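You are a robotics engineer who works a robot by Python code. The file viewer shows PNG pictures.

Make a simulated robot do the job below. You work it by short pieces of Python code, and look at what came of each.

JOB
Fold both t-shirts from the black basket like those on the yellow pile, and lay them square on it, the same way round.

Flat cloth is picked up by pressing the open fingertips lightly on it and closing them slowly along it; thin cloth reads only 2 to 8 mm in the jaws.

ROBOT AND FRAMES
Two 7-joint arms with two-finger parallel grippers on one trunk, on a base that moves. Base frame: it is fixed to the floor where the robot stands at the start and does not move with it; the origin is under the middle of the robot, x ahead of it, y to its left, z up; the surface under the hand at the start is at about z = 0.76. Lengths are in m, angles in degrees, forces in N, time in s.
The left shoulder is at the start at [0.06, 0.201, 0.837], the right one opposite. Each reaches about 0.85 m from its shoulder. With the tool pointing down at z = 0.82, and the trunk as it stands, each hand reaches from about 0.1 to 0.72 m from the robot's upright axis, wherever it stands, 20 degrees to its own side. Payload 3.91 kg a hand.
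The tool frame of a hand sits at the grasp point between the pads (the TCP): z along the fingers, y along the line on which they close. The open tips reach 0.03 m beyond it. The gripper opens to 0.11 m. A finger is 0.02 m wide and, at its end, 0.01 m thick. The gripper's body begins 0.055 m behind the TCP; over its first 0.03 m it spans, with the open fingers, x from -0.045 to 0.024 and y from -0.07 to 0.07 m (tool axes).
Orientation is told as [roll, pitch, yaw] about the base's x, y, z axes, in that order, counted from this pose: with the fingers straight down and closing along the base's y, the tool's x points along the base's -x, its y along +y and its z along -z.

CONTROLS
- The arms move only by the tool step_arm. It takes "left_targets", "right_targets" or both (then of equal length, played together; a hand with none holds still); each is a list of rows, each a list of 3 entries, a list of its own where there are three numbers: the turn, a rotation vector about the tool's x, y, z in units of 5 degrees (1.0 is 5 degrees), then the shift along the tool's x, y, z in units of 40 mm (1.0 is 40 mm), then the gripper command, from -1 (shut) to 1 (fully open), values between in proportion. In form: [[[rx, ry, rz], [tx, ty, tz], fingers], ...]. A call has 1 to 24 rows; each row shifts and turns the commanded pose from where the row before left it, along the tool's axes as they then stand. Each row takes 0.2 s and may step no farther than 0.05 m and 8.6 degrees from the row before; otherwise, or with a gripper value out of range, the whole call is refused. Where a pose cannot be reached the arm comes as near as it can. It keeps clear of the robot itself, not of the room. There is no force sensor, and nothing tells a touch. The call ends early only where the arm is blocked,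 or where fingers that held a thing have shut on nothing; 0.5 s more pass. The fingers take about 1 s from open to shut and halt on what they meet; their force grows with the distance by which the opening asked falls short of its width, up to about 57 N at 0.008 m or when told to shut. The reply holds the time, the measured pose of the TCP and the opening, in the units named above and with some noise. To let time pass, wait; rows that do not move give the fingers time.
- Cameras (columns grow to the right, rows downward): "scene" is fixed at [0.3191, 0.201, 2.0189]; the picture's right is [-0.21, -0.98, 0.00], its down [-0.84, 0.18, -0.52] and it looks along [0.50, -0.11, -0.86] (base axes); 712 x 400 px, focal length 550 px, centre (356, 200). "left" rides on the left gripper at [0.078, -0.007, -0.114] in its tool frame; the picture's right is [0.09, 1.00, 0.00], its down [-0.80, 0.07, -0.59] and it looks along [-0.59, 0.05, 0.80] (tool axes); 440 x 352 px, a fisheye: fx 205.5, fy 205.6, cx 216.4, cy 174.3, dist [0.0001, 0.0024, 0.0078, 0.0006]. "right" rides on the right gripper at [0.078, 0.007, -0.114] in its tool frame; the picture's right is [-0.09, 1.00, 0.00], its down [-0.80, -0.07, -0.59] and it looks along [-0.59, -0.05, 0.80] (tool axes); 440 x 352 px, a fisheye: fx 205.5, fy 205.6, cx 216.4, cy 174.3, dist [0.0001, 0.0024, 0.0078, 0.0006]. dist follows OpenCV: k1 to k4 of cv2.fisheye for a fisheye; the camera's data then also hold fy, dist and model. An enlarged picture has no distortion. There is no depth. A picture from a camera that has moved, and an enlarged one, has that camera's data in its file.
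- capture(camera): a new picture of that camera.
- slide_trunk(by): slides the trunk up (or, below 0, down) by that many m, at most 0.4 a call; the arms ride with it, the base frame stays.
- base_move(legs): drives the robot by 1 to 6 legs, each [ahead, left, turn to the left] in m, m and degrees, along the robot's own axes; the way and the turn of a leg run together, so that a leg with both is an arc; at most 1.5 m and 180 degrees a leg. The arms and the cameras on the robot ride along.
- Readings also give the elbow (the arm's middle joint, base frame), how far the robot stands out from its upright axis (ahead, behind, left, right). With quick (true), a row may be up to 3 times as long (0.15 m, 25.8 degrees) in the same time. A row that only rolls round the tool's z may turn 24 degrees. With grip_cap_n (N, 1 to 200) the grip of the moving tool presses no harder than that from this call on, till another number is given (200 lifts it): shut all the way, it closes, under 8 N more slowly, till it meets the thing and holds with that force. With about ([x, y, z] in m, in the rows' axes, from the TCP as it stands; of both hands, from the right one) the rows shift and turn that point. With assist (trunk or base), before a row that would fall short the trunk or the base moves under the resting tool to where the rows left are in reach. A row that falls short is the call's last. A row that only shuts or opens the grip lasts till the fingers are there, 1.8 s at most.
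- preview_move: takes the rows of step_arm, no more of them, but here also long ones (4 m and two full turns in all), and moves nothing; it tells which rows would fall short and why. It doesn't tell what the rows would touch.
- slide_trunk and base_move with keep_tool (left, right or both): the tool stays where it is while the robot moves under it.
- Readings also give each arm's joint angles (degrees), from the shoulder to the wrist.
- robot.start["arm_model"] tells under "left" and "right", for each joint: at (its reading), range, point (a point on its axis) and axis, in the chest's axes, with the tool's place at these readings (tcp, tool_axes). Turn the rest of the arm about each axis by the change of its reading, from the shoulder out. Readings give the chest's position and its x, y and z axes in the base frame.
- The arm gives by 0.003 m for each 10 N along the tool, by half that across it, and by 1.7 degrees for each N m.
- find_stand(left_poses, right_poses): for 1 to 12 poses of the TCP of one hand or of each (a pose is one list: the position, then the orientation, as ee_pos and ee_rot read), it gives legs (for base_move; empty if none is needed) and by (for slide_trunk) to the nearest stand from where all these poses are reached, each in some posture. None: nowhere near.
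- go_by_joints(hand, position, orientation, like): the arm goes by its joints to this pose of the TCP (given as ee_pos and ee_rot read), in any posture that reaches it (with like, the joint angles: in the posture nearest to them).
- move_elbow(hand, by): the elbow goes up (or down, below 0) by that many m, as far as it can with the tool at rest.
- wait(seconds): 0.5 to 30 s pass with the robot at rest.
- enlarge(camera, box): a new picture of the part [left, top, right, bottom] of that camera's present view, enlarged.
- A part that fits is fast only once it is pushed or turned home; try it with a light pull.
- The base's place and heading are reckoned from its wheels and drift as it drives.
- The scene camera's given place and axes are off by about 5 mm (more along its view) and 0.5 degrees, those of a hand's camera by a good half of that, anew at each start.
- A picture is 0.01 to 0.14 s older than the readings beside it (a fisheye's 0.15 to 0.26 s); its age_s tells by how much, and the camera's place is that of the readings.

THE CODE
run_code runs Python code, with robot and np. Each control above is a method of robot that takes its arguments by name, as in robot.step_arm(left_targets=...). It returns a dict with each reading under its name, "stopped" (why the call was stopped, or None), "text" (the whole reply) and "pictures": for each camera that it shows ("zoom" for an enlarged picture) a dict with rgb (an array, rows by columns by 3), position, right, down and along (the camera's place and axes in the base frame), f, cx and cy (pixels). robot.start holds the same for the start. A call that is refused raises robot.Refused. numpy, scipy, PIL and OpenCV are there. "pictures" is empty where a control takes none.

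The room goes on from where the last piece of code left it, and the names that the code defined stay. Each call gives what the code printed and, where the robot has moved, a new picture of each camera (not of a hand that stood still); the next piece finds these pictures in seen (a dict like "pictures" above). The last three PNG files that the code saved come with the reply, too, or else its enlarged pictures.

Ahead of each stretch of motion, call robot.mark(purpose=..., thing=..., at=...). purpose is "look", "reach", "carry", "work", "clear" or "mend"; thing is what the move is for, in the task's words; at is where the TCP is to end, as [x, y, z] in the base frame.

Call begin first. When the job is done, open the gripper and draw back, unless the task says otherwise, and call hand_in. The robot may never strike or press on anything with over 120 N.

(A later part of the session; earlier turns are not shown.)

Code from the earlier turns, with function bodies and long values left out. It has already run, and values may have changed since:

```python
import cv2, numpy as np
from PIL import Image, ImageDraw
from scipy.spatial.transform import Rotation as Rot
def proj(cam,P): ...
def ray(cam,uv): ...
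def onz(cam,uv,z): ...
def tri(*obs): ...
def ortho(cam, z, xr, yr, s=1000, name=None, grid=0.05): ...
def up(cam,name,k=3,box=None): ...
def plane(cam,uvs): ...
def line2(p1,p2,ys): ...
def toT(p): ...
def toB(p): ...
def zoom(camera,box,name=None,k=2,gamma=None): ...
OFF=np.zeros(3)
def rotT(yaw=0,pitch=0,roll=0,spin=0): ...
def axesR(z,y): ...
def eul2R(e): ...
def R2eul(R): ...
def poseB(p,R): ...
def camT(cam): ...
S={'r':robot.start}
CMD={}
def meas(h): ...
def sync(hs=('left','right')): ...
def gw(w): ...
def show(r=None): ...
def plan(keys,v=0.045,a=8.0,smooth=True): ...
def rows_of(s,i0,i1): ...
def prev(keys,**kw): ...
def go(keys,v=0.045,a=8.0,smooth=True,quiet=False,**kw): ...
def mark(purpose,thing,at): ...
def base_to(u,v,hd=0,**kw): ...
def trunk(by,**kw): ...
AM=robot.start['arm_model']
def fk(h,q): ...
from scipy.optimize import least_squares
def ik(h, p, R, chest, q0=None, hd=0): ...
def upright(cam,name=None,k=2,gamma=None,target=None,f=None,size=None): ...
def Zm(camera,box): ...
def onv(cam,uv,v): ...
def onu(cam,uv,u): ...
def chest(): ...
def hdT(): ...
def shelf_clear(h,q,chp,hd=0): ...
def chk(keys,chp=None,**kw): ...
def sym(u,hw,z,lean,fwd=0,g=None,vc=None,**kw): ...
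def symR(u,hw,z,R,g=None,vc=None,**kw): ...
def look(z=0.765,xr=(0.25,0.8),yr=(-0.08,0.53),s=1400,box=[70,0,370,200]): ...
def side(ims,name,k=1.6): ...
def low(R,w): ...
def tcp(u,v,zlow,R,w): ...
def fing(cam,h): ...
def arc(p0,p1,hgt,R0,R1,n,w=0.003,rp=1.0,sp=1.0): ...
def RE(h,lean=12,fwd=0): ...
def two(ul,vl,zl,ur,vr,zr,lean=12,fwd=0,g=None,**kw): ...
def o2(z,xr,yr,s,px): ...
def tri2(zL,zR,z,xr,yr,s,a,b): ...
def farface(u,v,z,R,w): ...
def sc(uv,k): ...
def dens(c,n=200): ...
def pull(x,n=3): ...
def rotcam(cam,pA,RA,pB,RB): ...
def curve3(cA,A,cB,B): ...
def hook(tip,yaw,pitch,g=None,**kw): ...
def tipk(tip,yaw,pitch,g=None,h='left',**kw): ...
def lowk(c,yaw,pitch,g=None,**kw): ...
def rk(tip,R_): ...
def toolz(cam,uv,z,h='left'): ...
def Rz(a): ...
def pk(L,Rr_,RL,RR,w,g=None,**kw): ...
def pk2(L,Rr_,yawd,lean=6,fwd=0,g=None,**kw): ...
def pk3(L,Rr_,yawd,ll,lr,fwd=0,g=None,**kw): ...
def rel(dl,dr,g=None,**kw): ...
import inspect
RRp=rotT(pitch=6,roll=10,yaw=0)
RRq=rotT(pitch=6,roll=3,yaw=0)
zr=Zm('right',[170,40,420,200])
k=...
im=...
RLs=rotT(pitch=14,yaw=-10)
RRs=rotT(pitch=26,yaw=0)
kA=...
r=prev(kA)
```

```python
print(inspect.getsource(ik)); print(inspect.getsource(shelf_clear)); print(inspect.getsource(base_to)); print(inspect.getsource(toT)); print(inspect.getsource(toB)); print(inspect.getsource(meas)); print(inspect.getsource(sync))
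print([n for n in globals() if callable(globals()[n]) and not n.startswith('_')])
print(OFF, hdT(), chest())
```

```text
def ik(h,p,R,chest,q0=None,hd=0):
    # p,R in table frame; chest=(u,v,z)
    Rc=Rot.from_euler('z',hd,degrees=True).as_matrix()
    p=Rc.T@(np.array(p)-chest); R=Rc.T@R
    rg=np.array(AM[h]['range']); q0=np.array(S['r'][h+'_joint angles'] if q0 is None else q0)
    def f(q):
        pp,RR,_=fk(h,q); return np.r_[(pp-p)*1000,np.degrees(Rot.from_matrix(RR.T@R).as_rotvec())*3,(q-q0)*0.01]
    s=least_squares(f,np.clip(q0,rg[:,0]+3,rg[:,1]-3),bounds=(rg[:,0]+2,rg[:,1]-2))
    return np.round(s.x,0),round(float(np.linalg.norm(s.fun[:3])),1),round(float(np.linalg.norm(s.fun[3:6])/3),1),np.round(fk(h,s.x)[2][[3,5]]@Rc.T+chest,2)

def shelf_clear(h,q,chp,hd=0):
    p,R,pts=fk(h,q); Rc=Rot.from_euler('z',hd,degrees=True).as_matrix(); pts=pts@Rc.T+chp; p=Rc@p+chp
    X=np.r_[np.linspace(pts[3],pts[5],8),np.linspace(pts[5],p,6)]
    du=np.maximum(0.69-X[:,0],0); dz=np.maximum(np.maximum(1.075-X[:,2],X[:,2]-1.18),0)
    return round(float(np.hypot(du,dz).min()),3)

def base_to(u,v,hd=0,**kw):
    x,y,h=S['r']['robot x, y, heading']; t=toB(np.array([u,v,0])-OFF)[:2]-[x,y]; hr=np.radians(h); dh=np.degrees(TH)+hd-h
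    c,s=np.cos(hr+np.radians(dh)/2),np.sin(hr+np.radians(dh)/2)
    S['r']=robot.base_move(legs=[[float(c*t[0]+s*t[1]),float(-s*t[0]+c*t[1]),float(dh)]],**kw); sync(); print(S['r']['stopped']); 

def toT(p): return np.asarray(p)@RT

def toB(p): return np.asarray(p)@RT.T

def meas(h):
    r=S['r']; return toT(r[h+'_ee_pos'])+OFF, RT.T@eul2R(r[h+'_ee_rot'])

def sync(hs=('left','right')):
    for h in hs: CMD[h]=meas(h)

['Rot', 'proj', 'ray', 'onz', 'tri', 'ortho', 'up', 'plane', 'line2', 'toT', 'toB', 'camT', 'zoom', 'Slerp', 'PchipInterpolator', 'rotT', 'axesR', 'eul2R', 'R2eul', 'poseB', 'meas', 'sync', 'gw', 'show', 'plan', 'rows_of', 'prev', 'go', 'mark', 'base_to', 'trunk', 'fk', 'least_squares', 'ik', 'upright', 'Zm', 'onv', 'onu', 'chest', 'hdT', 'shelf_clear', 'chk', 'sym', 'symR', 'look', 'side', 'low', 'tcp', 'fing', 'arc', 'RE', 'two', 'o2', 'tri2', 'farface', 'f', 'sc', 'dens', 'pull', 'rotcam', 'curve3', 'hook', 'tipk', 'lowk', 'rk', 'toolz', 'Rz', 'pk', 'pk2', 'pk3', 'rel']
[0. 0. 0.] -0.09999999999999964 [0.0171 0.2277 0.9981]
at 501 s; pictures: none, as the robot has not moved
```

```python
def ike(h,p,R,ev,q0,chp=None,hd=None):
    chp=chest() if chp is None else chp; hd=hdT() if hd is None else hd
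    Rc=Rot.from_euler('z',hd,degrees=True).as_matrix(); pl=Rc.T@(np.array(p)-chp); Rl=Rc.T@R; rg=np.array(AM[h]['range'])
    def f(q):
        pp,RR,pts=fk(h,q); return np.r_[(pp-pl)*1000,np.degrees(Rot.from_matrix(RR.T@Rl).as_rotvec())*3,((Rc@pts[3]+chp)[1]-ev)*100]
    s=least_squares(f,np.clip(q0,rg[:,0]+3,rg[:,1]-3),bounds=(rg[:,0]+2,rg[:,1]-2)); return s.x,np.round(np.abs(s.fun).max(),2)
def pts_of(h,q,chp=None):
    chp=chest() if chp is None else chp; Rc=Rot.from_euler('z',hdT(),degrees=True).as_matrix()
    p,R,pts=fk(h,q); pts=pts@Rc.T+chp; p=Rc@p+chp
    return np.r_[np.linspace(pts[1],pts[3],12),np.linspace(pts[3],pts[5],12),np.linspace(pts[5],p,8)],p,Rc@R
def armgap(ql,qr,chp=None):
    A=pts_of('left',ql,chp)[0];B=pts_of('right',qr,chp)[0]; D=np.linalg.norm(A[:,None]-B[None],axis=2); i,j=np.unravel_index(D.argmin(),D.shape); return round(D.min(),3),i,j
print(np.array(AM['right']['range']).tolist())
ql=ik('left',kA[1]['left'][0],RLs,chest(),None,hdT())[0]
pR=tcp(0.715,0.085,0.82,RRs,0.04)
q0=np.array(S['r']['right_joint angles'])
for ev in (0.1,0.05,0.0,-0.05,-0.1,-0.15):
    q,e=ike('right',kA[1]['right'][0],RRs,ev,np.array([-10,65,-10,60,10,40,0.]))
    print(ev,np.round(q),e,'gap',armgap(ql,q),'shelf',shelf_clear('right',q,chest(),hdT()),np.round(pts_of('right',q)[0][[0,12,24]],2).tolist())
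print(np.round(pts_of('left',ql)[0][[0,12,24]],2).tolist())
```

```text
[[-129.0, 129.0], [-84.0, 118.0], [-147.0, 147.0], [2.0, 152.0], [-164.0, 164.0], [-115.0, 115.0], [-172.0, 172.0]]
0.1 [-24.  68. -37.  65.  20.  30.  -5.] 0.0 gap (np.float64(0.032), np.int64(17), np.int64(8)) shelf 0.11 [[0.08, 0.03, 1.0], [0.36, 0.1, 1.16], [0.62, 0.08, 0.99]]
0.05 [-16.  63. -20.  65. -10.  30.  13.] 0.0 gap (np.float64(0.061), np.int64(18), np.int64(8)) shelf 0.11 [[0.08, 0.03, 1.0], [0.37, 0.05, 1.17], [0.62, 0.08, 0.99]]
0.0 [ -6.  62.  -1.  65. -38.  33.  30.] 0.0 gap (np.float64(0.086), np.int64(19), np.int64(8)) shelf 0.11 [[0.08, 0.03, 1.0], [0.37, 0.0, 1.16], [0.62, 0.08, 0.99]]
-0.05 [  5.  63.  20.  65. -62.  42.  41.] 0.0 gap (np.float64(0.105), np.int64(20), np.int64(8)) shelf 0.11 [[0.08, 0.03, 1.0], [0.38, -0.05, 1.13], [0.62, 0.08, 0.99]]
-0.1 [ 17.  71.  48.  65. -88.  56.  46.] 0.0 gap (np.float64(0.096), np.int64(23), np.int64(15)) shelf 0.11 [[0.08, 0.03, 1.0], [0.38, -0.1, 1.07], [0.62, 0.08, 0.99]]
-0.15 [  24.   82.   71.   65. -108.   70.   44.] 3.24 gap (np.float64(0.092), np.int64(25), np.int64(15)) shelf 0.11 [[0.08, 0.03, 1.0], [0.38, -0.12, 0.99], [0.62, 0.08, 0.99]]
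[[0.08, 0.43, 1.0], [0.22, 0.19, 1.2], [0.38, 0.01, 1.01]]
at 501 s; pictures: none, as the robot has not moved
```

```python
o=plan(kA); ql_=np.array(S['r']['left_joint angles']); qr_=np.array(S['r']['right_joint angles'])
for i in range(4):
    ql_=ik('left',o['left'][0][i],o['left'][1][i],chest(),ql_,hdT())[0]; qr_=ik('right',o['right'][0][i],o['right'][1][i],chest(),qr_,hdT())[0]
    print(i,armgap(ql_,qr_))
for vb in (0.14,0.10,0.07):
    chp=np.array([0.017,vb,0.998])
    ql=ik('left',kA[1]['left'][0],RLs,chp,None,hdT())[0]
    print('vb',vb,'left',ql,np.round(pts_of('left',ql,chp)[0][[0,12,24]],2).tolist())
    for ev in (0.0,-0.05,-0.1,-0.15):
        q,e=ike('right',kA[1]['right'][0],RRs,ev,np.array([-10,65,-10,60,10,40,0.]),chp)
        print('  ',ev,np.round(q),e,'gap',armgap(ql,q,chp),'shelf',shelf_clear('right',q,chp,hdT()),np.round(pts_of('right',q,chp)[0][[12,24]],2).tolist())
```

```text
0 (np.float64(0.134), np.int64(23), np.int64(17))
1 (np.float64(0.095), np.int64(23), np.int64(17))
2 (np.float64(0.061), np.int64(23), np.int64(17))
3 (np.float64(0.053), np.int64(21), np.int64(15))
vb 0.14 left [-61.  63. -22.  92.  -4.  32.  42.] [[0.08, 0.34, 1.0], [0.22, 0.15, 1.23], [0.38, 0.01, 1.0]]
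   0.0 [-21.  68. -15.  60. -21.  34.  29.] 0.0 gap (np.float64(0.081), np.int64(19), np.int64(9)) shelf 0.11 [[0.37, 0.0, 1.15], [0.62, 0.08, 0.99]]
   -0.05 [-11.  68.   6.  60. -48.  40.  42.] 0.0 gap (np.float64(0.11), np.int64(20), np.int64(9)) shelf 0.11 [[0.38, -0.05, 1.14], [0.62, 0.08, 0.99]]
   -0.1 [ -0.  71.  30.  60. -74.  50.  50.] 0.0 gap (np.float64(0.116), np.int64(23), np.int64(15)) shelf 0.11 [[0.39, -0.1, 1.1], [0.62, 0.08, 0.99]]
   -0.15 [  13.   86.   70.   60. -110.   72.   50.] 0.93 gap (np.float64(0.115), np.int64(25), np.int64(15)) shelf 0.11 [[0.4, -0.14, 0.99], [0.62, 0.08, 0.99]]
vb 0.1 left [-59.  59. -23.  99.  -5.  27.  39.] [[0.08, 0.3, 1.0], [0.22, 0.13, 1.25], [0.38, 0.01, 1.0]]
   0.0 [-27.  72. -21.  55. -12.  36.  27.] 0.0 gap (np.float64(0.073), np.int64(19), np.int64(10)) shelf 0.11 [[0.36, -0.0, 1.14], [0.62, 0.08, 0.99]]
   -0.05 [-18.  71.   0.  55. -41.  41.  42.] 0.0 gap (np.float64(0.108), np.int64(21), np.int64(14)) shelf 0.11 [[0.38, -0.05, 1.14], [0.62, 0.08, 0.99]]
   -0.1 [ -7.  73.  25.  55. -68.  50.  51.] 0.0 gap (np.float64(0.118), np.int64(23), np.int64(15)) shelf 0.11 [[0.4, -0.1, 1.1], [0.62, 0.08, 0.99]]
   -0.15 [   7.   88.   70.   55. -111.   72.   51.] 0.35 gap (np.float64(0.121), np.int64(25), np.int64(16)) shelf 0.11 [[0.41, -0.15, 0.99], [0.62, 0.08, 0.99]]
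vb 0.07 left [-57.  56. -24. 103.  -6.  25.  37.] [[0.08, 0.27, 1.0], [0.23, 0.11, 1.26], [0.38, 0.01, 1.01]]
   0.0 [-31.  76. -27.  51.  -4.  39.  26.] 0.0 gap (np.float64(0.063), np.int64(19), np.int64(10)) shelf 0.11 [[0.36, -0.0, 1.13], [0.62, 0.08, 0.99]]
   -0.05 [-22.  74.  -4.  51. -35.  42.  40.] 0.0 gap (np.float64(0.098), np.int64(21), np.int64(14)) shelf 0.11 [[0.38, -0.05, 1.13], [0.62, 0.08, 0.99]]
   -0.1 [-12.  75.  21.  51. -64.  50.  50.] 0.0 gap (np.float64(0.112), np.int64(23), np.int64(15)) shelf 0.11 [[0.4, -0.1, 1.1], [0.62, 0.08, 0.99]]
   -0.15 [   3.   90.   70.   51. -111.   73.   52.] 0.13 gap (np.float64(0.12), np.int64(25), np.int64(16)) shelf 0.11 [[0.41, -0.15, 0.99], [0.62, 0.08, 0.99]]
at 501 s; pictures: none, as the robot has not moved
```

```python
for vb in (0.2277,0.15):
  chp=np.array([0.017,vb,0.998])
  for pit,yw in ((14,-10),(25,-20),(35,-20),(35,-30),(45,-25),(45,-35)):
    R_=rotT(pitch=pit,yaw=yw); ql,e,ea,_=ik('left',tcp(0.436,0.0,0.761,R_,0.04),R_,chp,None,hdT())
    out=[]
    for ev in (-0.03,-0.07,-0.11):
        q,e2=ike('right',kA[1]['right'][0],RRs,ev,np.array([-10,65,-10,60,10,40,0.]),chp); out.append(armgap(ql,q,chp))
    print(vb,pit,yw,ql,e,_.tolist(),[(float(a),int(b),int(c)) for a,b,c in out])
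```

```text
0.2277 14 -10 [-64.  73. -20.  74.  -3.  40.  47.] 0.0 [[0.22, 0.19, 1.19], [0.38, 0.01, 0.99]] [(0.101, 19, 8), (0.11, 23, 15), (0.097, 23, 15)]
0.2277 25 -20 [-70.  72. -24.  86.  -7.  23.  44.] 0.0 [[0.18, 0.18, 1.2], [0.34, 0.03, 0.98]] [(0.106, 19, 7), (0.119, 20, 6), (0.127, 22, 7)]
0.2277 35 -20 [-80.  75. -34.  92.  -2.  10.  48.] 0.0 [[0.13, 0.16, 1.19], [0.31, 0.05, 0.96]] [(0.095, 19, 5), (0.109, 19, 5), (0.122, 21, 6)]
0.2277 35 -30 [-75.  72. -29.  95.  -5.   4.  38.] 0.0 [[0.16, 0.17, 1.2], [0.32, 0.07, 0.96]] [(0.115, 19, 6), (0.13, 20, 6), (0.142, 21, 6)]
0.2277 45 -25 [-87.  80. -39.  99.   8.  -6.  42.] 0.0 [[0.09, 0.14, 1.17], [0.29, 0.07, 0.93]] [(0.095, 18, 4), (0.108, 18, 3), (0.119, 19, 3)]
0.2277 45 -35 [-78.  74. -32. 102.   2. -14.  31.] 0.0 [[0.14, 0.16, 1.19], [0.3, 0.09, 0.93]] [(0.126, 18, 5), (0.141, 19, 4), (0.154, 20, 4)]
0.15 14 -10 [-61.  65. -22.  91.  -4.  31.  42.] 0.0 [[0.22, 0.15, 1.22], [0.38, 0.01, 0.99]] [(0.107, 19, 9), (0.125, 22, 15), (0.123, 23, 15)]
0.15 25 -20 [-68.  65. -26. 101.  -7.  13.  39.] 0.0 [[0.19, 0.14, 1.23], [0.34, 0.03, 0.98]] [(0.111, 19, 7), (0.13, 20, 7), (0.146, 21, 7)]
0.15 35 -20 [-77.  69. -35. 107.   0.  -1.  40.] 0.0 [[0.14, 0.1, 1.22], [0.31, 0.05, 0.96]] [(0.112, 19, 6), (0.131, 19, 6), (0.148, 20, 6)]
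0.15 35 -30 [-70.  65. -30. 109.  -6.  -7.  31.] 0.0 [[0.18, 0.13, 1.23], [0.32, 0.07, 0.96]] [(0.133, 19, 7), (0.155, 19, 6), (0.172, 20, 6)]
0.15 45 -25 [-81.  73. -36. 113.   8. -18.  33.] 0.0 [[0.13, 0.09, 1.2], [0.29, 0.07, 0.93]] [(0.117, 18, 5), (0.135, 18, 5), (0.15, 19, 4)]
0.15 45 -35 [-71.  68. -31. 116.  -1. -25.  24.] 0.0 [[0.18, 0.12, 1.22], [0.3, 0.09, 0.93]] [(0.147, 18, 6), (0.168, 18, 6), (0.186, 19, 5)]
at 501 s; pictures: none, as the robot has not moved
```

```python
pH=np.array([0.675,0.02,0.89]); 
for ev in (-0.08,-0.10,-0.12):
    qT,e=ike('right',pH,RRs,ev,np.array([5,60,20,65,-60,45,40.])); print(ev,np.round(qT),e)
    q0=np.array(S['r']['right_joint angles']); qL=np.array(S['r']['left_joint angles'])
    for t in np.linspace(0,1,6):
        q=q0+(qT-q0)*t; P,p,R=pts_of('right',q); print('   ',np.round(p,3),np.round(R[:,2],2),'shelf',shelf_clear('right',q,chest(),hdT()),'gap',armgap(qL,q)[0],'elb',np.round(P[12],2))
```

```text
-0.08 [  6.  47.  15.  75. -48.  41.  29.] 0.0
    [0.58  0.02  0.932] [ 0.38  0.   -0.93] shelf 0.156 gap 0.133 elb [0.25 0.12 1.27]
    [0.576 0.028 0.882] [ 0.24 -0.01 -0.97] shelf 0.157 gap 0.139 elb [0.28 0.09 1.26]
    [0.582 0.034 0.852] [ 0.18 -0.02 -0.98] shelf 0.145 gap 0.158 elb [0.3  0.05 1.25]
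    [0.602 0.039 0.843] [ 0.2  -0.02 -0.98] shelf 0.132 gap 0.182 elb [0.32 0.01 1.23]
    [0.634 0.036 0.855] [ 0.29 -0.01 -0.96] shelf 0.118 gap 0.206 elb [ 0.32 -0.04  1.22]
    [0.675 0.02  0.89 ] [ 0.44  0.   -0.9 ] shelf 0.095 gap 0.234 elb [ 0.32 -0.08  1.21]
-0.1 [ 12.  48.  24.  75. -56.  45.  33.] 0.0
    [0.58  0.02  0.932] [ 0.38  0.   -0.93] shelf 0.156 gap 0.133 elb [0.25 0.12 1.27]
    [0.571 0.031 0.873] [ 0.21 -0.01 -0.98] shelf 0.158 gap 0.139 elb [0.28 0.09 1.26]
    [0.573 0.04  0.84 ] [ 0.13 -0.02 -0.99] shelf 0.146 gap 0.16 elb [0.31 0.04 1.24]
    [0.593 0.046 0.83 ] [ 0.15 -0.01 -0.99] shelf 0.135 gap 0.184 elb [ 0.32 -0.    1.23]
    [0.629 0.043 0.846] [ 0.26 -0.   -0.97] shelf 0.119 gap 0.208 elb [ 0.33 -0.05  1.21]
    [0.675 0.02  0.89 ] [ 0.44  0.   -0.9 ] shelf 0.095 gap 0.239 elb [ 0.32 -0.1   1.19]
-0.12 [ 17.  51.  34.  75. -65.  49.  36.] 0.0
    [0.58  0.02  0.932] [ 0.38  0.   -0.93] shelf 0.156 gap 0.133 elb [0.25 0.12 1.27]
    [0.565 0.035 0.864] [ 0.17 -0.01 -0.99] shelf 0.16 gap 0.138 elb [0.29 0.08 1.26]
    [0.562 0.048 0.825] [ 0.07 -0.01 -1.  ] shelf 0.149 gap 0.161 elb [0.31 0.04 1.24]
    [0.582 0.056 0.816] [ 0.09 -0.01 -1.  ] shelf 0.139 gap 0.182 elb [ 0.33 -0.01  1.22]
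    [0.622 0.052 0.837] [ 0.23  0.   -0.97] shelf 0.121 gap 0.207 elb [ 0.33 -0.07  1.2 ]
    [0.675 0.02  0.89 ] [ 0.44  0.   -0.9 ] shelf 0.095 gap 0.243 elb [ 0.32 -0.12  1.17]
at 501 s; pictures: none, as the robot has not moved
```

```python
pH=np.array([0.68,0.035,0.885])
qT,e=ike('right',pH,RRs,-0.09,np.array([5,60,20,65,-60,45,40.])); print(np.round(qT),e)
mark('reach','white t-shirt right hem corner and right sleeve',[0.71,0.085,0.79])
pb=poseB(pH,RRs)
S['r']=robot.go_by_joints(hand='right',position=pb[:3],orientation=pb[3:],like=[float(x) for x in qT]); CMD['right']=(pH,RRs); show()
for pit,yw in ((20,-15),(25,-20),(30,-25)):
    RLs=rotT(pitch=pit,yaw=yw)
    kA=[dict(left=(tcp(0.434,0.005,0.81,RLs,0.04),RLs,gw(0.04)),right=(tcp(0.715,0.083,0.80,RRs,0.04),RRs,gw(0.04))),
    dict(left=(tcp(0.436,-0.004,0.761,RLs,0.04),RLs,None),right=(tcp(0.722,0.085,0.761,RRs,0.04),RRs,None),v=0.015)]
    r=prev(kA)
```

```text
[ 10.  50.  23.  74. -57.  45.  35.] 0.0
t 504.5 stopped None base [0.0153 0.2306] 10.1 chest z 0.9974
  left [0.4307 0.1992 0.9771] z [ 0.17 -0.02 -0.98] y [0.14 0.99 0.  ] w 0.0401 err [ 0.0007 -0.0008 -0.0029] 0.2 elb [0.17 0.37 1.32] q [-59.7, 33.6, -26.2, 97.4, -8.3, 55.3, 32.3]
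  right [0.6797 0.0353 0.8847] z [ 0.44  0.   -0.9 ] y [0. 1. 0.] w 0.04 err [-0.0003  0.0003 -0.0003] 0.1 elb [ 0.33 -0.08  1.19] q [8.0, 49.0, 20.8, 74.3, -54.5, 43.9, 33.6]
10 rows: every row is in reach
10 rows: every row is in reach
10 rows: every row is in reach
at 504 s; pictures: scene, right
```

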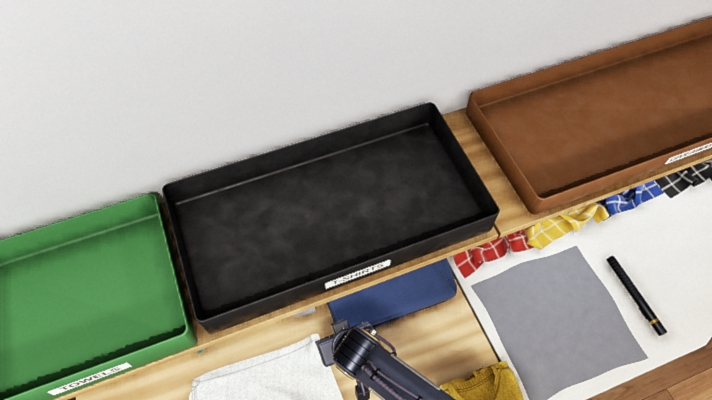

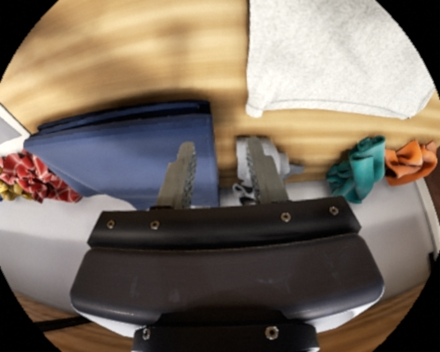

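```python
zR=Zm('right',[200,10,360,140]); im=np.array(ortho(zR,0.765,(0.60,0.79),(0.02,0.24),4000,None,0.02)); Image.fromarray((255*(im/255.)**2.5).astype(np.uint8)).save('a.png')
zL=Zm('left',[70,40,180,130]); im=np.array(ortho(zL,0.766,(0.36,0.53),(-0.06,0.14),4500,None,0.02)); Image.fromarray((255*(im/255.)**1.8).astype(np.uint8)).save('b.png')
```

```text
at 504 s; pictures: a.png, b.png
```

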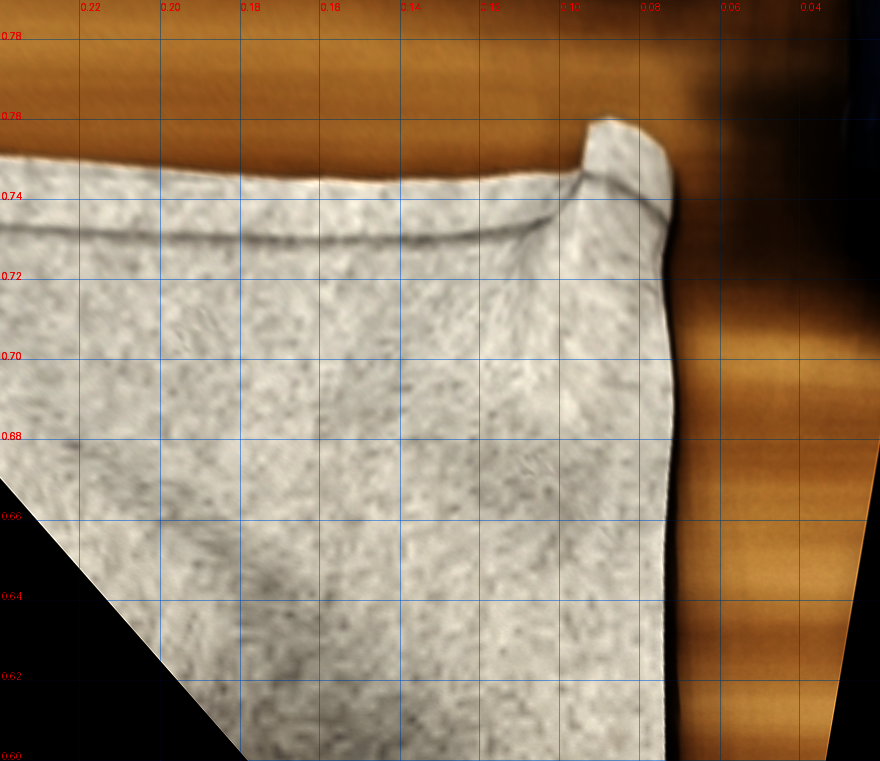

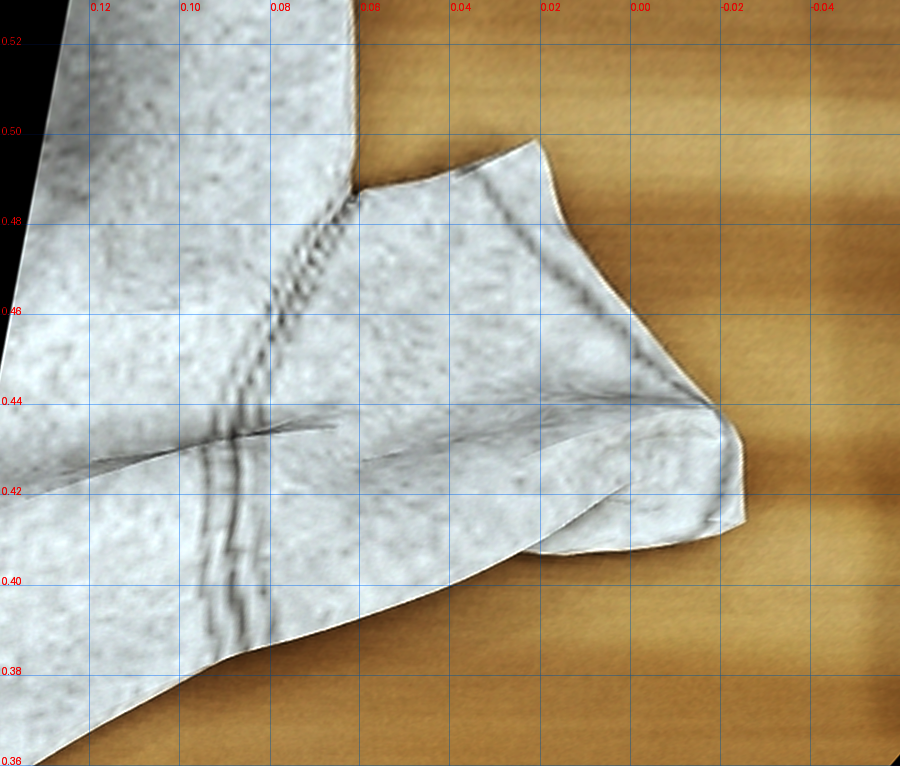

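```python
RLs=rotT(pitch=22,yaw=-15)
kA=[dict(left=(tcp(0.430,0.0,0.81,RLs,0.04),RLs,gw(0.04)),right=(tcp(0.712,0.082,0.80,RRs,0.04),RRs,gw(0.04))),
    dict(left=(tcp(0.432,-0.008,0.778,RLs,0.04),RLs,None),right=(tcp(0.720,0.086,0.778,RRs,0.04),RRs,None),v=0.015)]
r=prev(kA)
if 'every row' in r['text']:
    go(kA)
    zL=Zm('left',[130,40,310,195]); im=np.array(ortho(zL,0.765,(0.37,0.52),(-0.07,0.09),5000,None,0.02)); Image.fromarray((255*(im/255.)**1.8).astype(np.uint8)).save('a.png')
    zR=Zm('right',[130,40,310,195]); im=np.array(ortho(zR,0.765,(0.65,0.79),(0.02,0.18),5000,None,0.02)); Image.fromarray((255*(im/255.)**2.5).astype(np.uint8)).save('b.png')
```

```text
9 rows: every row is in reach
t 507.3 stopped None base [0.0153 0.2306] 10.1 chest z 0.9974
  left [ 0.4222 -0.0057  0.8075] z [ 0.36 -0.1  -0.93] y [ 0.26  0.97 -0.  ] w 0.0401 err [ 0.0003 -0.0005 -0.0021] 0.3 elb [0.18 0.19 1.2 ] q [-69.8, 70.8, -23.2, 81.0, -6.2, 31.6, 48.2]
  right [0.7076 0.0859 0.8091] z [ 0.44  0.   -0.9 ] y [0. 1. 0.] w 0.04 err [-0.0001 -0.0001 -0.0002] 0.1 elb [ 0.37 -0.04  1.14] q [2.2, 61.8, 15.9, 66.3, -57.9, 39.7, 39.5]
at 507 s; pictures: scene, right, left, a.png, b.png
```

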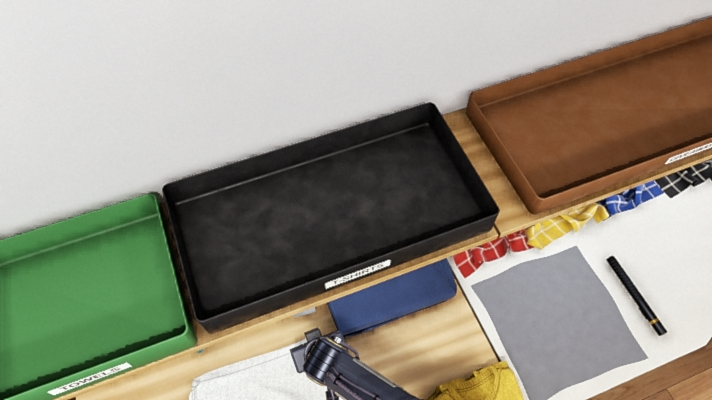

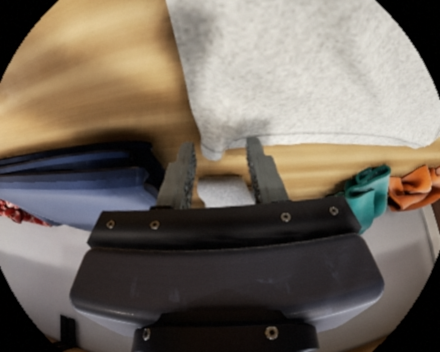

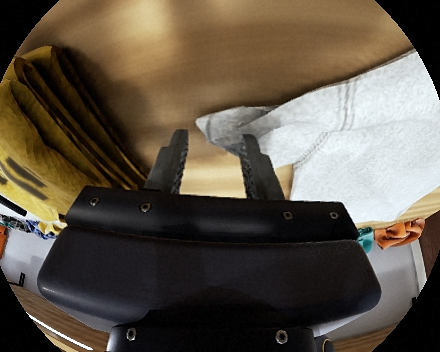

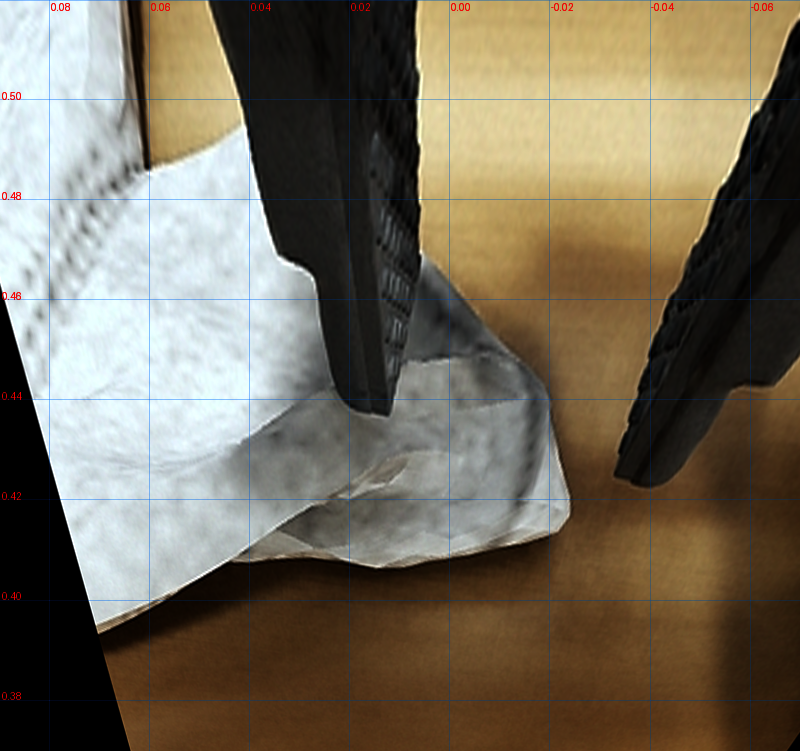

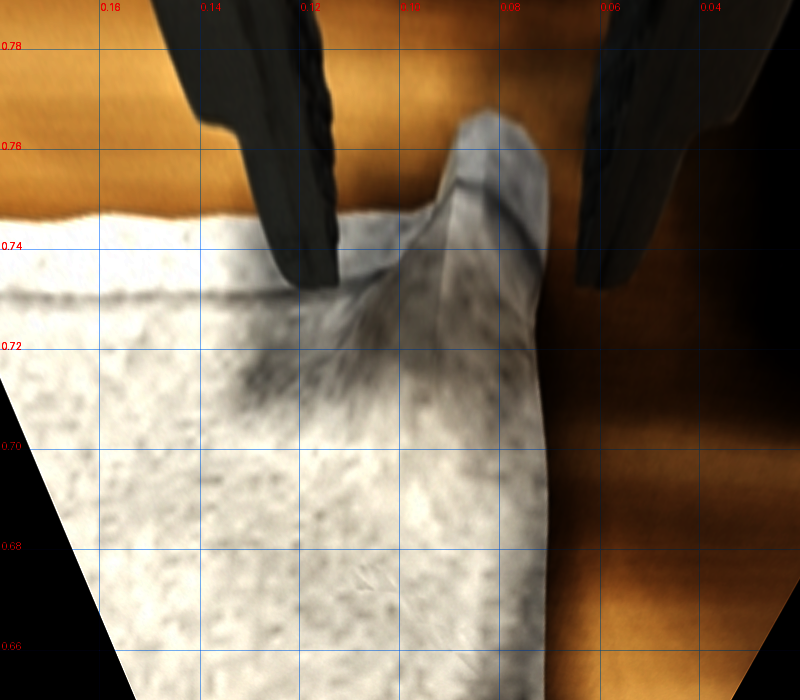

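```python
yL=RLs[:,1]
pl=tcp(0.431,-0.007,0.7612,RLs,0.04); pr=tcp(0.720,0.084,0.7603,RRs,0.04)
k=[dict(left=(pl,RLs,None),right=(pr,RRs,None),n=3),
   dict(left=(pl+yL*0.007,None,gw(0.02)),right=(pr+[0,0.007,0],None,gw(0.02)),n=4),
   dict(left=(pl+yL*0.014,None,-1),right=(pr+[0,0.014,0],None,-1),n=4),dict(left=(None,None,-1),right=(None,None,-1),n=1)]
go(k,smooth=False)
zoom('left',[140,60,320,200],'a.png',k=2,gamma=1.8); zoom('right',[140,60,320,200],'b.png',k=2,gamma=2.2);
```

```text
t 509.8 stopped None base [0.0153 0.2306] 10.1 chest z 0.9974
  left [0.4237 0.0071 0.7935] z [ 0.36 -0.1  -0.93] y [ 0.26  0.97 -0.  ] w 0.0024 err [-0.0007 -0.0022  0.0007] 0.3 elb [0.19 0.19 1.2 ] q [-69.0, 71.1, -23.3, 83.6, -6.5, 28.2, 47.8]
  right [0.7079 0.0975 0.7933] z [ 0.44  0.   -0.9 ] y [0. 1. 0.] w 0.0029 err [ 0.0001 -0.0005  0.0017] 0.3 elb [ 0.38 -0.03  1.14] q [0.9, 63.9, 14.3, 65.8, -58.7, 37.9, 41.8]
at 510 s; pictures: scene, right, left, a.png, b.png
```

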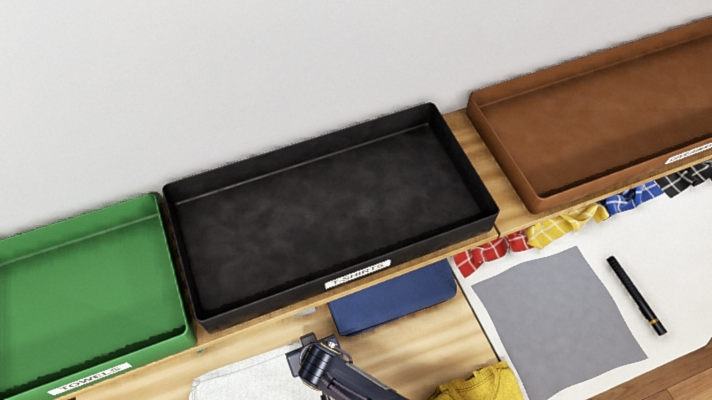

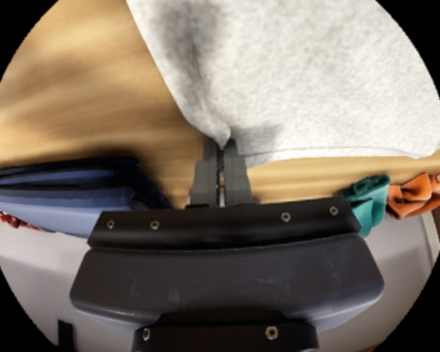

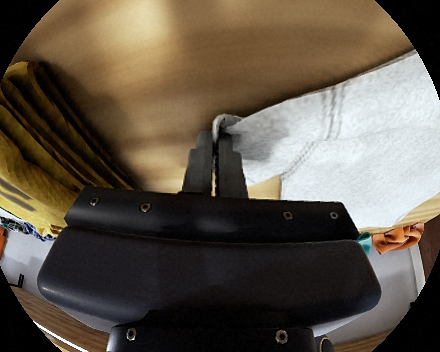

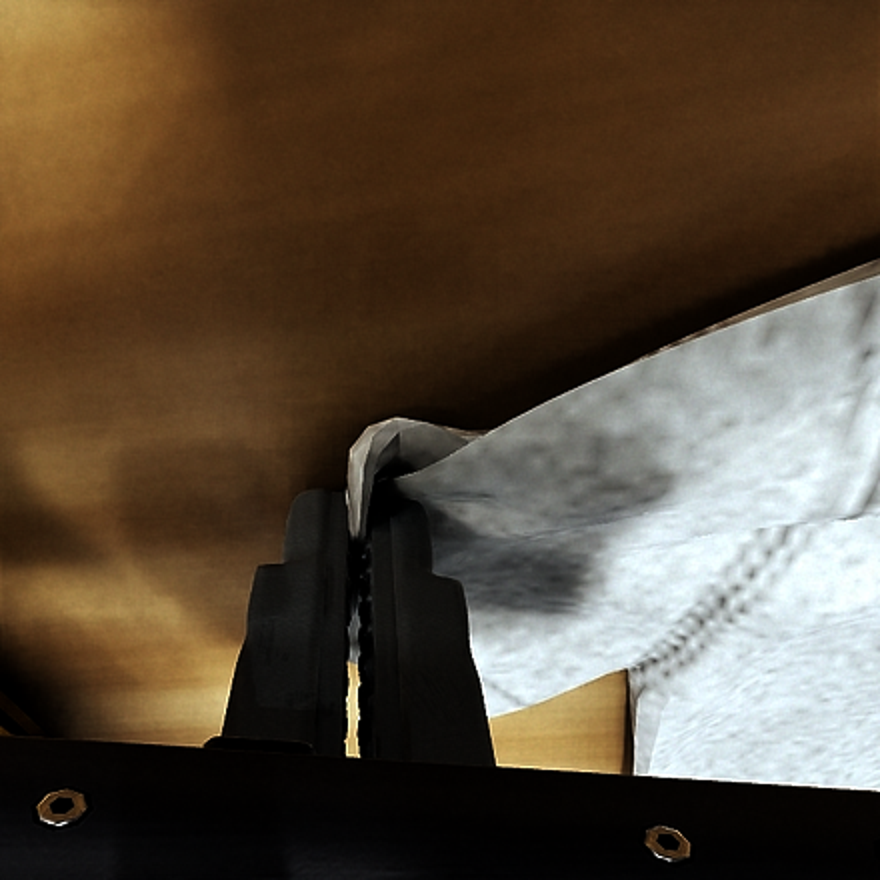

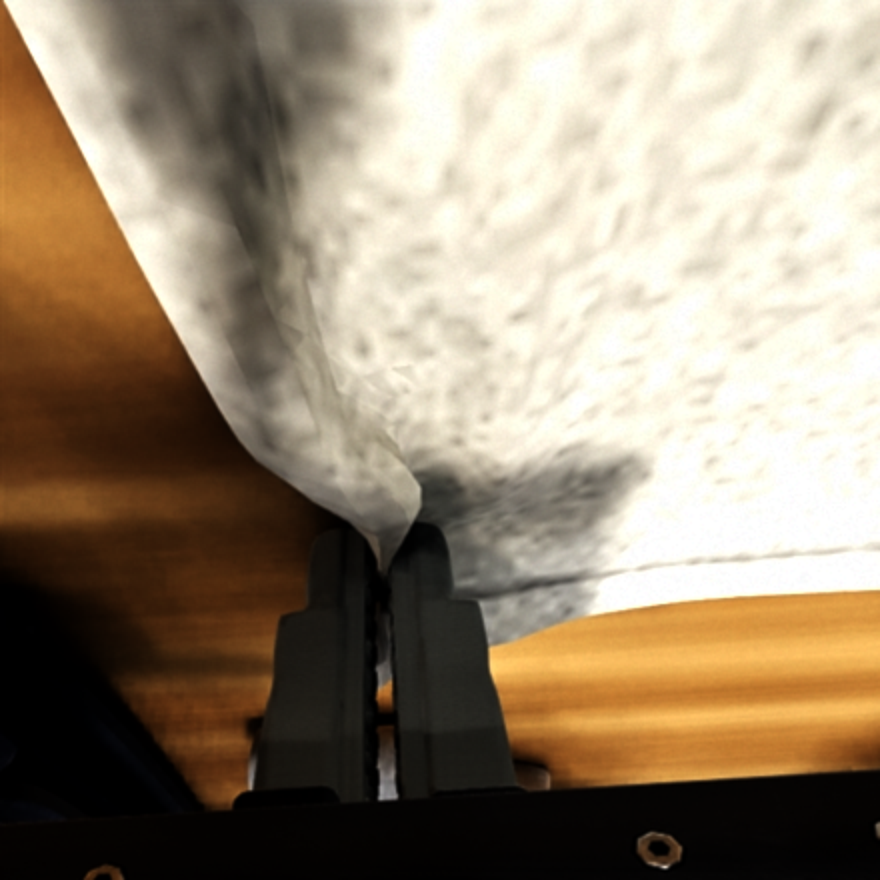

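```python
RL1=rotT(pitch=16,yaw=-5,roll=-28); RR1=rotT(pitch=26,roll=-28)
n=12
aL=arc(np.array([0.435,0.0065,0.763]),np.array([0.438,0.258,0.776]),0.07,RLs,RL1,n,rp=1.3)
aR=arc(np.array([0.720,0.098,0.763]),np.array([0.720,0.175,0.773]),0.028,RRs,RR1,n,rp=0.8,sp=1.1)
k=[dict(left=a,right=b) for a,b in zip(aL,aR)]
mark('work','white t-shirt, fold the right side over',aL[-1][0])
r=prev(k); chk(k)
if 'every row' in r['text']:
    go(k)
    zL=Zm('left',[20,10,320,210]); im=np.array(ortho(zL,0.768,(0.30,0.60),(0.05,0.45),2400)); Image.fromarray((255*(im/255.)**1.8).astype(np.uint8)).save('a.png')
    zR=Zm('right',[60,0,380,200]); im=np.array(ortho(zR,0.768,(0.50,0.80),(0.05,0.45),2400)); Image.fromarray((255*(im/255.)**2.2).astype(np.uint8)).save('b.png')
```

```text
12 rows: every row is in reach
left rows 12 shelf clear 0.304 ik err 0 0 q end [  4.  41.  14. 121.  -9.   7.   4.] elb/wrist [[0.3, 0.53, 1.23], [0.39, 0.37, 0.98]]
right rows 12 shelf clear 0.091 ik err 0 0 q end [-22.  82.   3.  39. -63.  69.  55.] elb/wrist [[0.39, 0.13, 1.08], [0.63, 0.28, 0.97]]
t 513.3 stopped None base [0.0153 0.2306] 10.1 chest z 0.9978
  left [0.4325 0.2713 0.8063] z [ 0.2  -0.49 -0.85] y [ 0.21  0.87 -0.45] w 0.0024 err [ 0.0001 -0.0004 -0.0022] 0.2 elb [0.3  0.53 1.24] q [2.5, 40.6, 13.5, 121.3, -6.3, 6.1, 1.9]
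  right [0.709  0.1876 0.8051] z [ 0.38 -0.47 -0.79] y [ 0.2   0.88 -0.42] w 0.0029 err [-0.0001 -0.0005 -0.0001] 0.2 elb [0.39 0.12 1.09] q [-21.7, 81.6, 3.5, 40.2, -64.0, 69.0, 55.1]
at 514 s; pictures: scene, right, left, a.png, b.png
```

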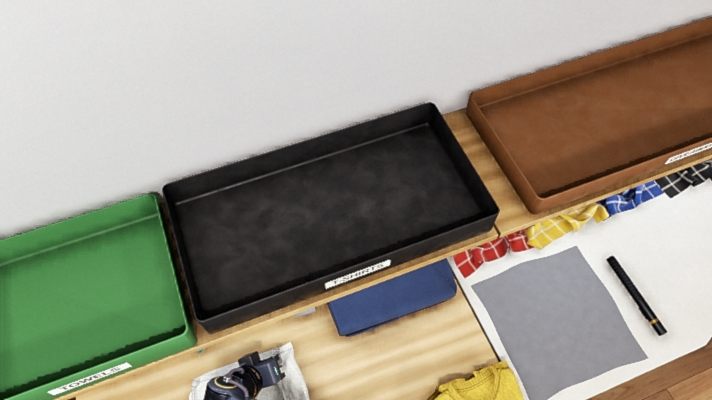

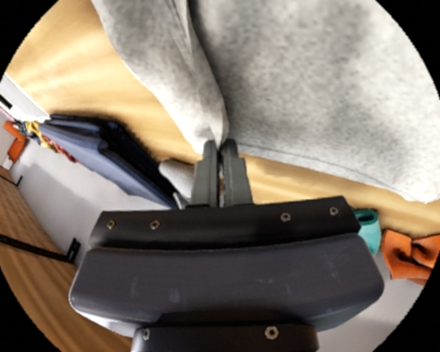

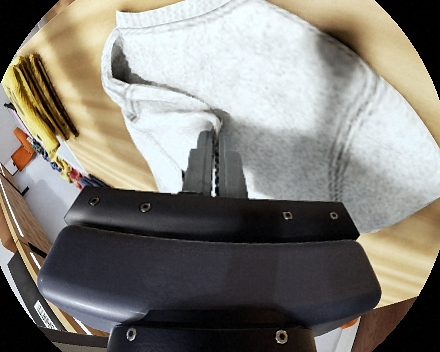

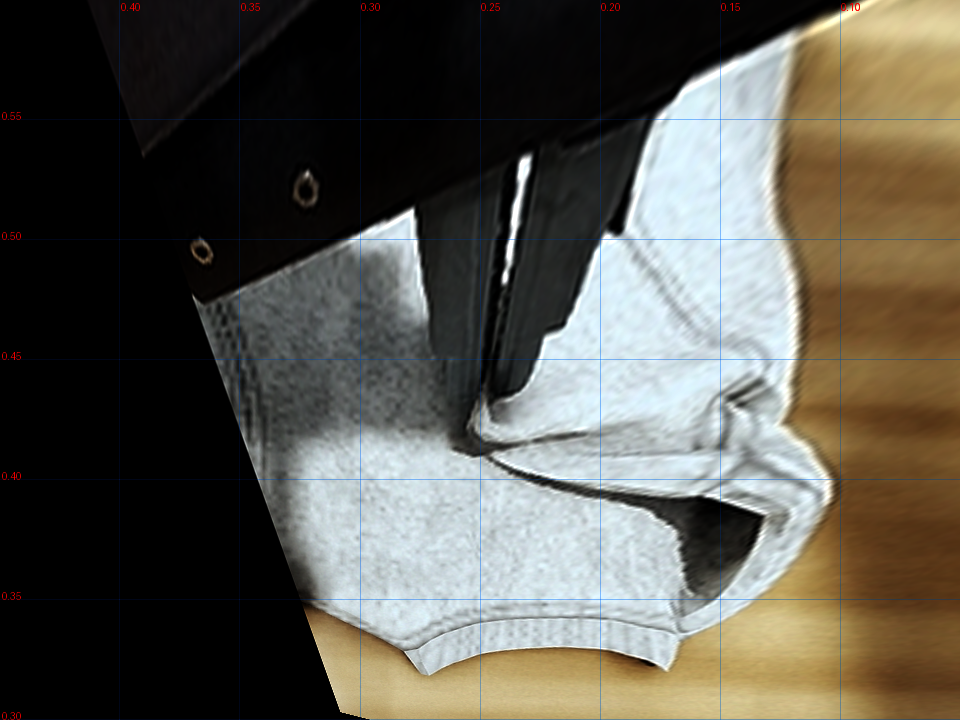

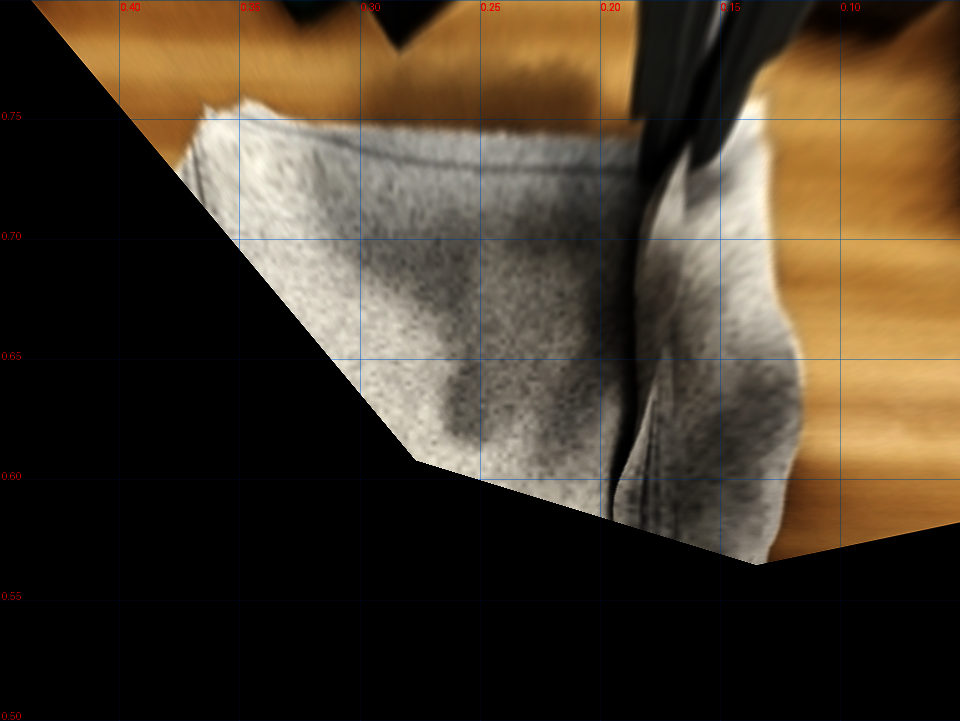

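```python
mark('clear','white t-shirt right flap',[0.45,0.30,0.95])
k=[pk((0.433,0.264,0.769),(0.720,0.178,0.768),RL1,RR1,0.003,n=1),
   pk((0.432,0.269,0.765),(0.720,0.183,0.764),RL1,RR1,0.02,gw(0.02),n=3),
   pk((0.432,0.298,0.763),(0.720,0.210,0.762),rotT(pitch=16,yaw=-5,roll=-20),rotT(pitch=26,roll=-20),0.024,gw(0.024),n=3),
   pk((0.432,0.315,0.81),(0.712,0.222,0.81),rotT(pitch=16,yaw=-3,roll=-12),rotT(pitch=26,roll=-12),0.03,gw(0.03)),
   dict(left=([0.46,0.43,0.95],rotT(pitch=14,yaw=0),gw(0.04)),right=([0.58,0.17,0.93],rotT(pitch=20,yaw=5),gw(0.04)))]
r=prev(k); chk(k)
if 'every row' in r['text']:
    go(k)
    zL=Zm('left',[40,0,360,210]); im=np.array(ortho(zL,0.768,(0.28,0.8),(0.05,0.52),1800)); Image.fromarray((255*(im/255.)**2).astype(np.uint8)).save('a.png')
    zR=Zm('right',[100,0,400,210]); im=np.array(ortho(zR,0.768,(0.28,0.8),(0.05,0.52),1800)); Image.fromarray((255*(im/255.)**2).astype(np.uint8)).save('b.png')
```

```text
13 rows: every row is in reach
left rows 13 shelf clear 0.256 ik err 0 0 q end [-31.  16. -27. 112. -20.  43.  17.] elb/wrist [[0.16, 0.49, 1.32], [0.41, 0.43, 1.15]]
right rows 13 shelf clear 0.094 ik err 0 0 q end [ -8.  42.  20.  87. -50.  52.  46.] elb/wrist [[0.3, -0.03, 1.25], [0.51, 0.16, 1.12]]
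t 517.5 stopped None base [0.0153 0.2306] 10.1 chest z 0.9974
  left [0.4613 0.4294 0.9484] z [ 0.24  0.01 -0.97] y [-0.    1.    0.01] w 0.0406 err [ 0.0013 -0.0006 -0.0016] 0.4 elb [0.16 0.49 1.32] q [-33.9, 16.8, -29.6, 111.3, -19.2, 43.4, 16.8]
  right [0.5792 0.1691 0.9297] z [ 0.34  0.03 -0.94] y [-0.08  1.    0.  ] w 0.0405 err [-0.0008 -0.0009 -0.0003] 0.2 elb [ 0.3  -0.03  1.25] q [-7.7, 41.6, 21.2, 87.2, -50.6, 52.0, 46.0]
at 518 s; pictures: scene, right, left, a.png, b.png
```

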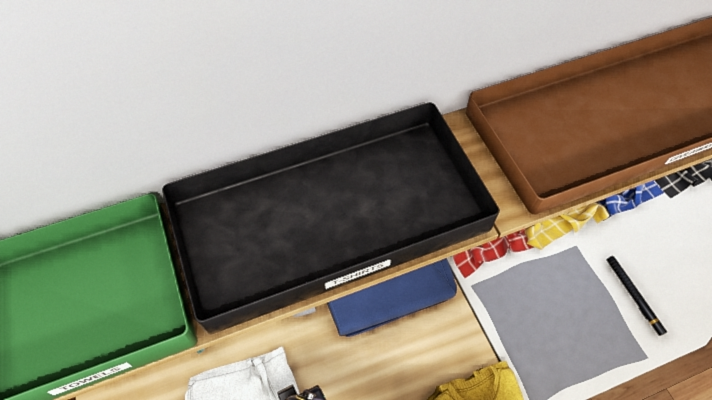

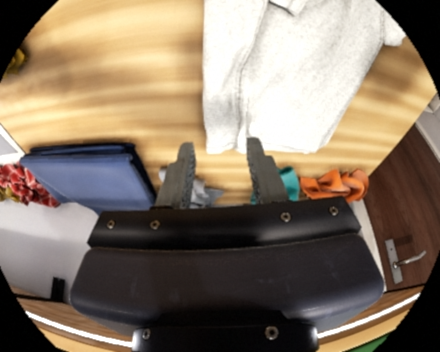

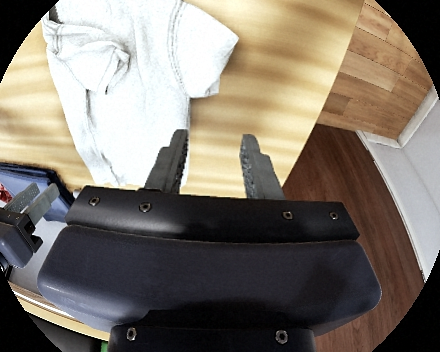

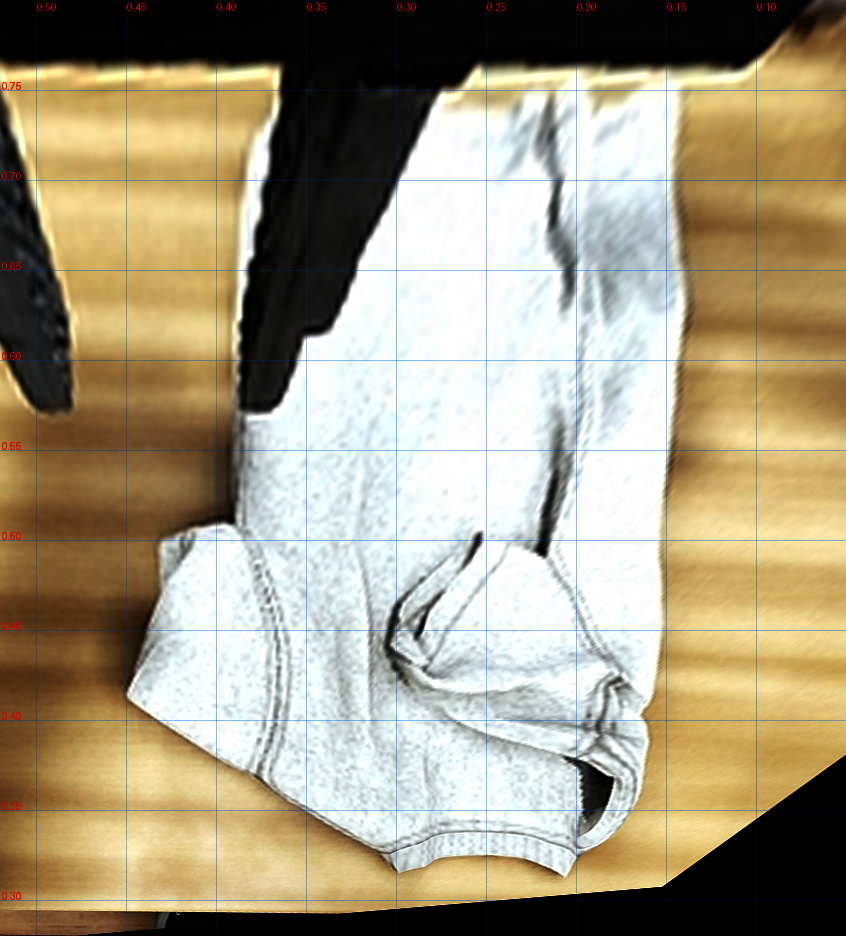

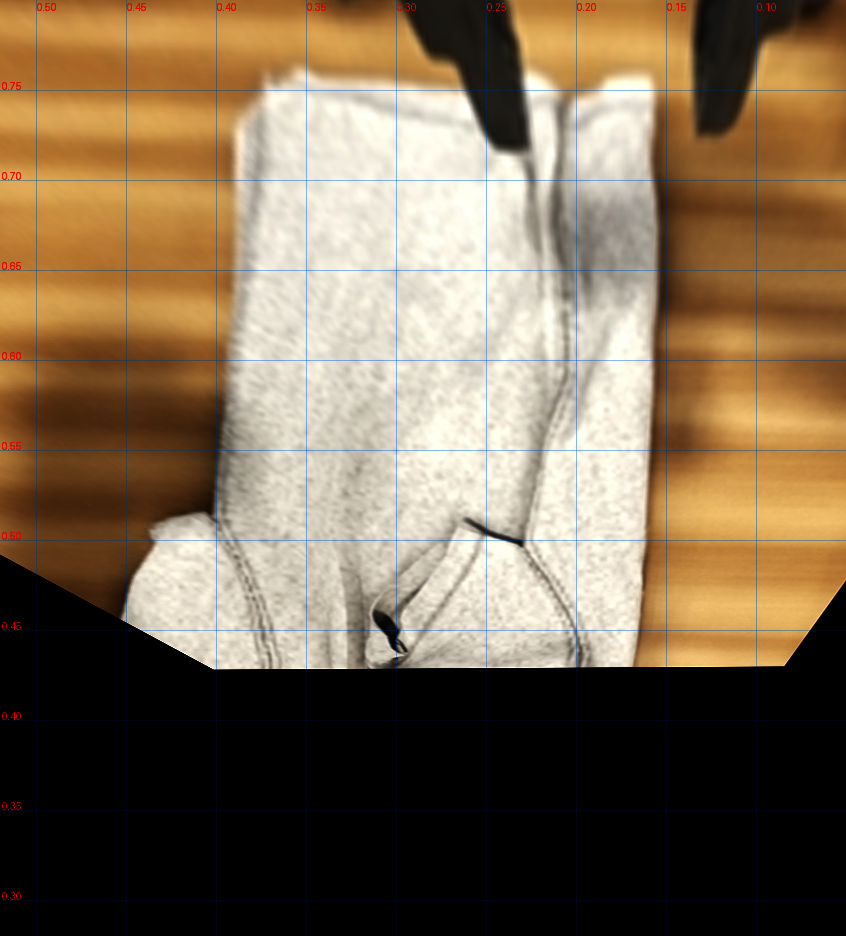

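```python
zL=zoom('left',[160,0,260,110],'a.png',k=2,gamma=1.8)
RRs2=rotT(pitch=22,yaw=12); RLs2=rotT(pitch=26,yaw=0)
kA=[dict(right=(tcp(0.436,0.42,0.82,RRs2,0.04),RRs2,gw(0.04)),left=(tcp(0.70,0.378,0.80,RLs2,0.04),RLs2,gw(0.04))),
    dict(right=(tcp(0.438,0.43,0.761,RRs2,0.04),RRs2,None),left=(tcp(0.712,0.374,0.761,RLs2,0.04),RLs2,None),v=0.015)]
r=prev(kA); chk(kA)
```

```text
11 rows: every row is in reach
left rows 11 shelf clear 0.112 ik err 0 0 q end [-15.  63. -19.  69. -12.  26.  15.] elb/wrist [[0.37, 0.41, 1.17], [0.61, 0.37, 0.98]]
right rows 11 shelf clear 0.155 ik err 0 0 q end [-43.  68.  14.  86. -65.  44.  88.] elb/wrist [[0.31, 0.18, 1.19], [0.35, 0.41, 0.98]]
at 518 s; pictures: scene, a.png
```

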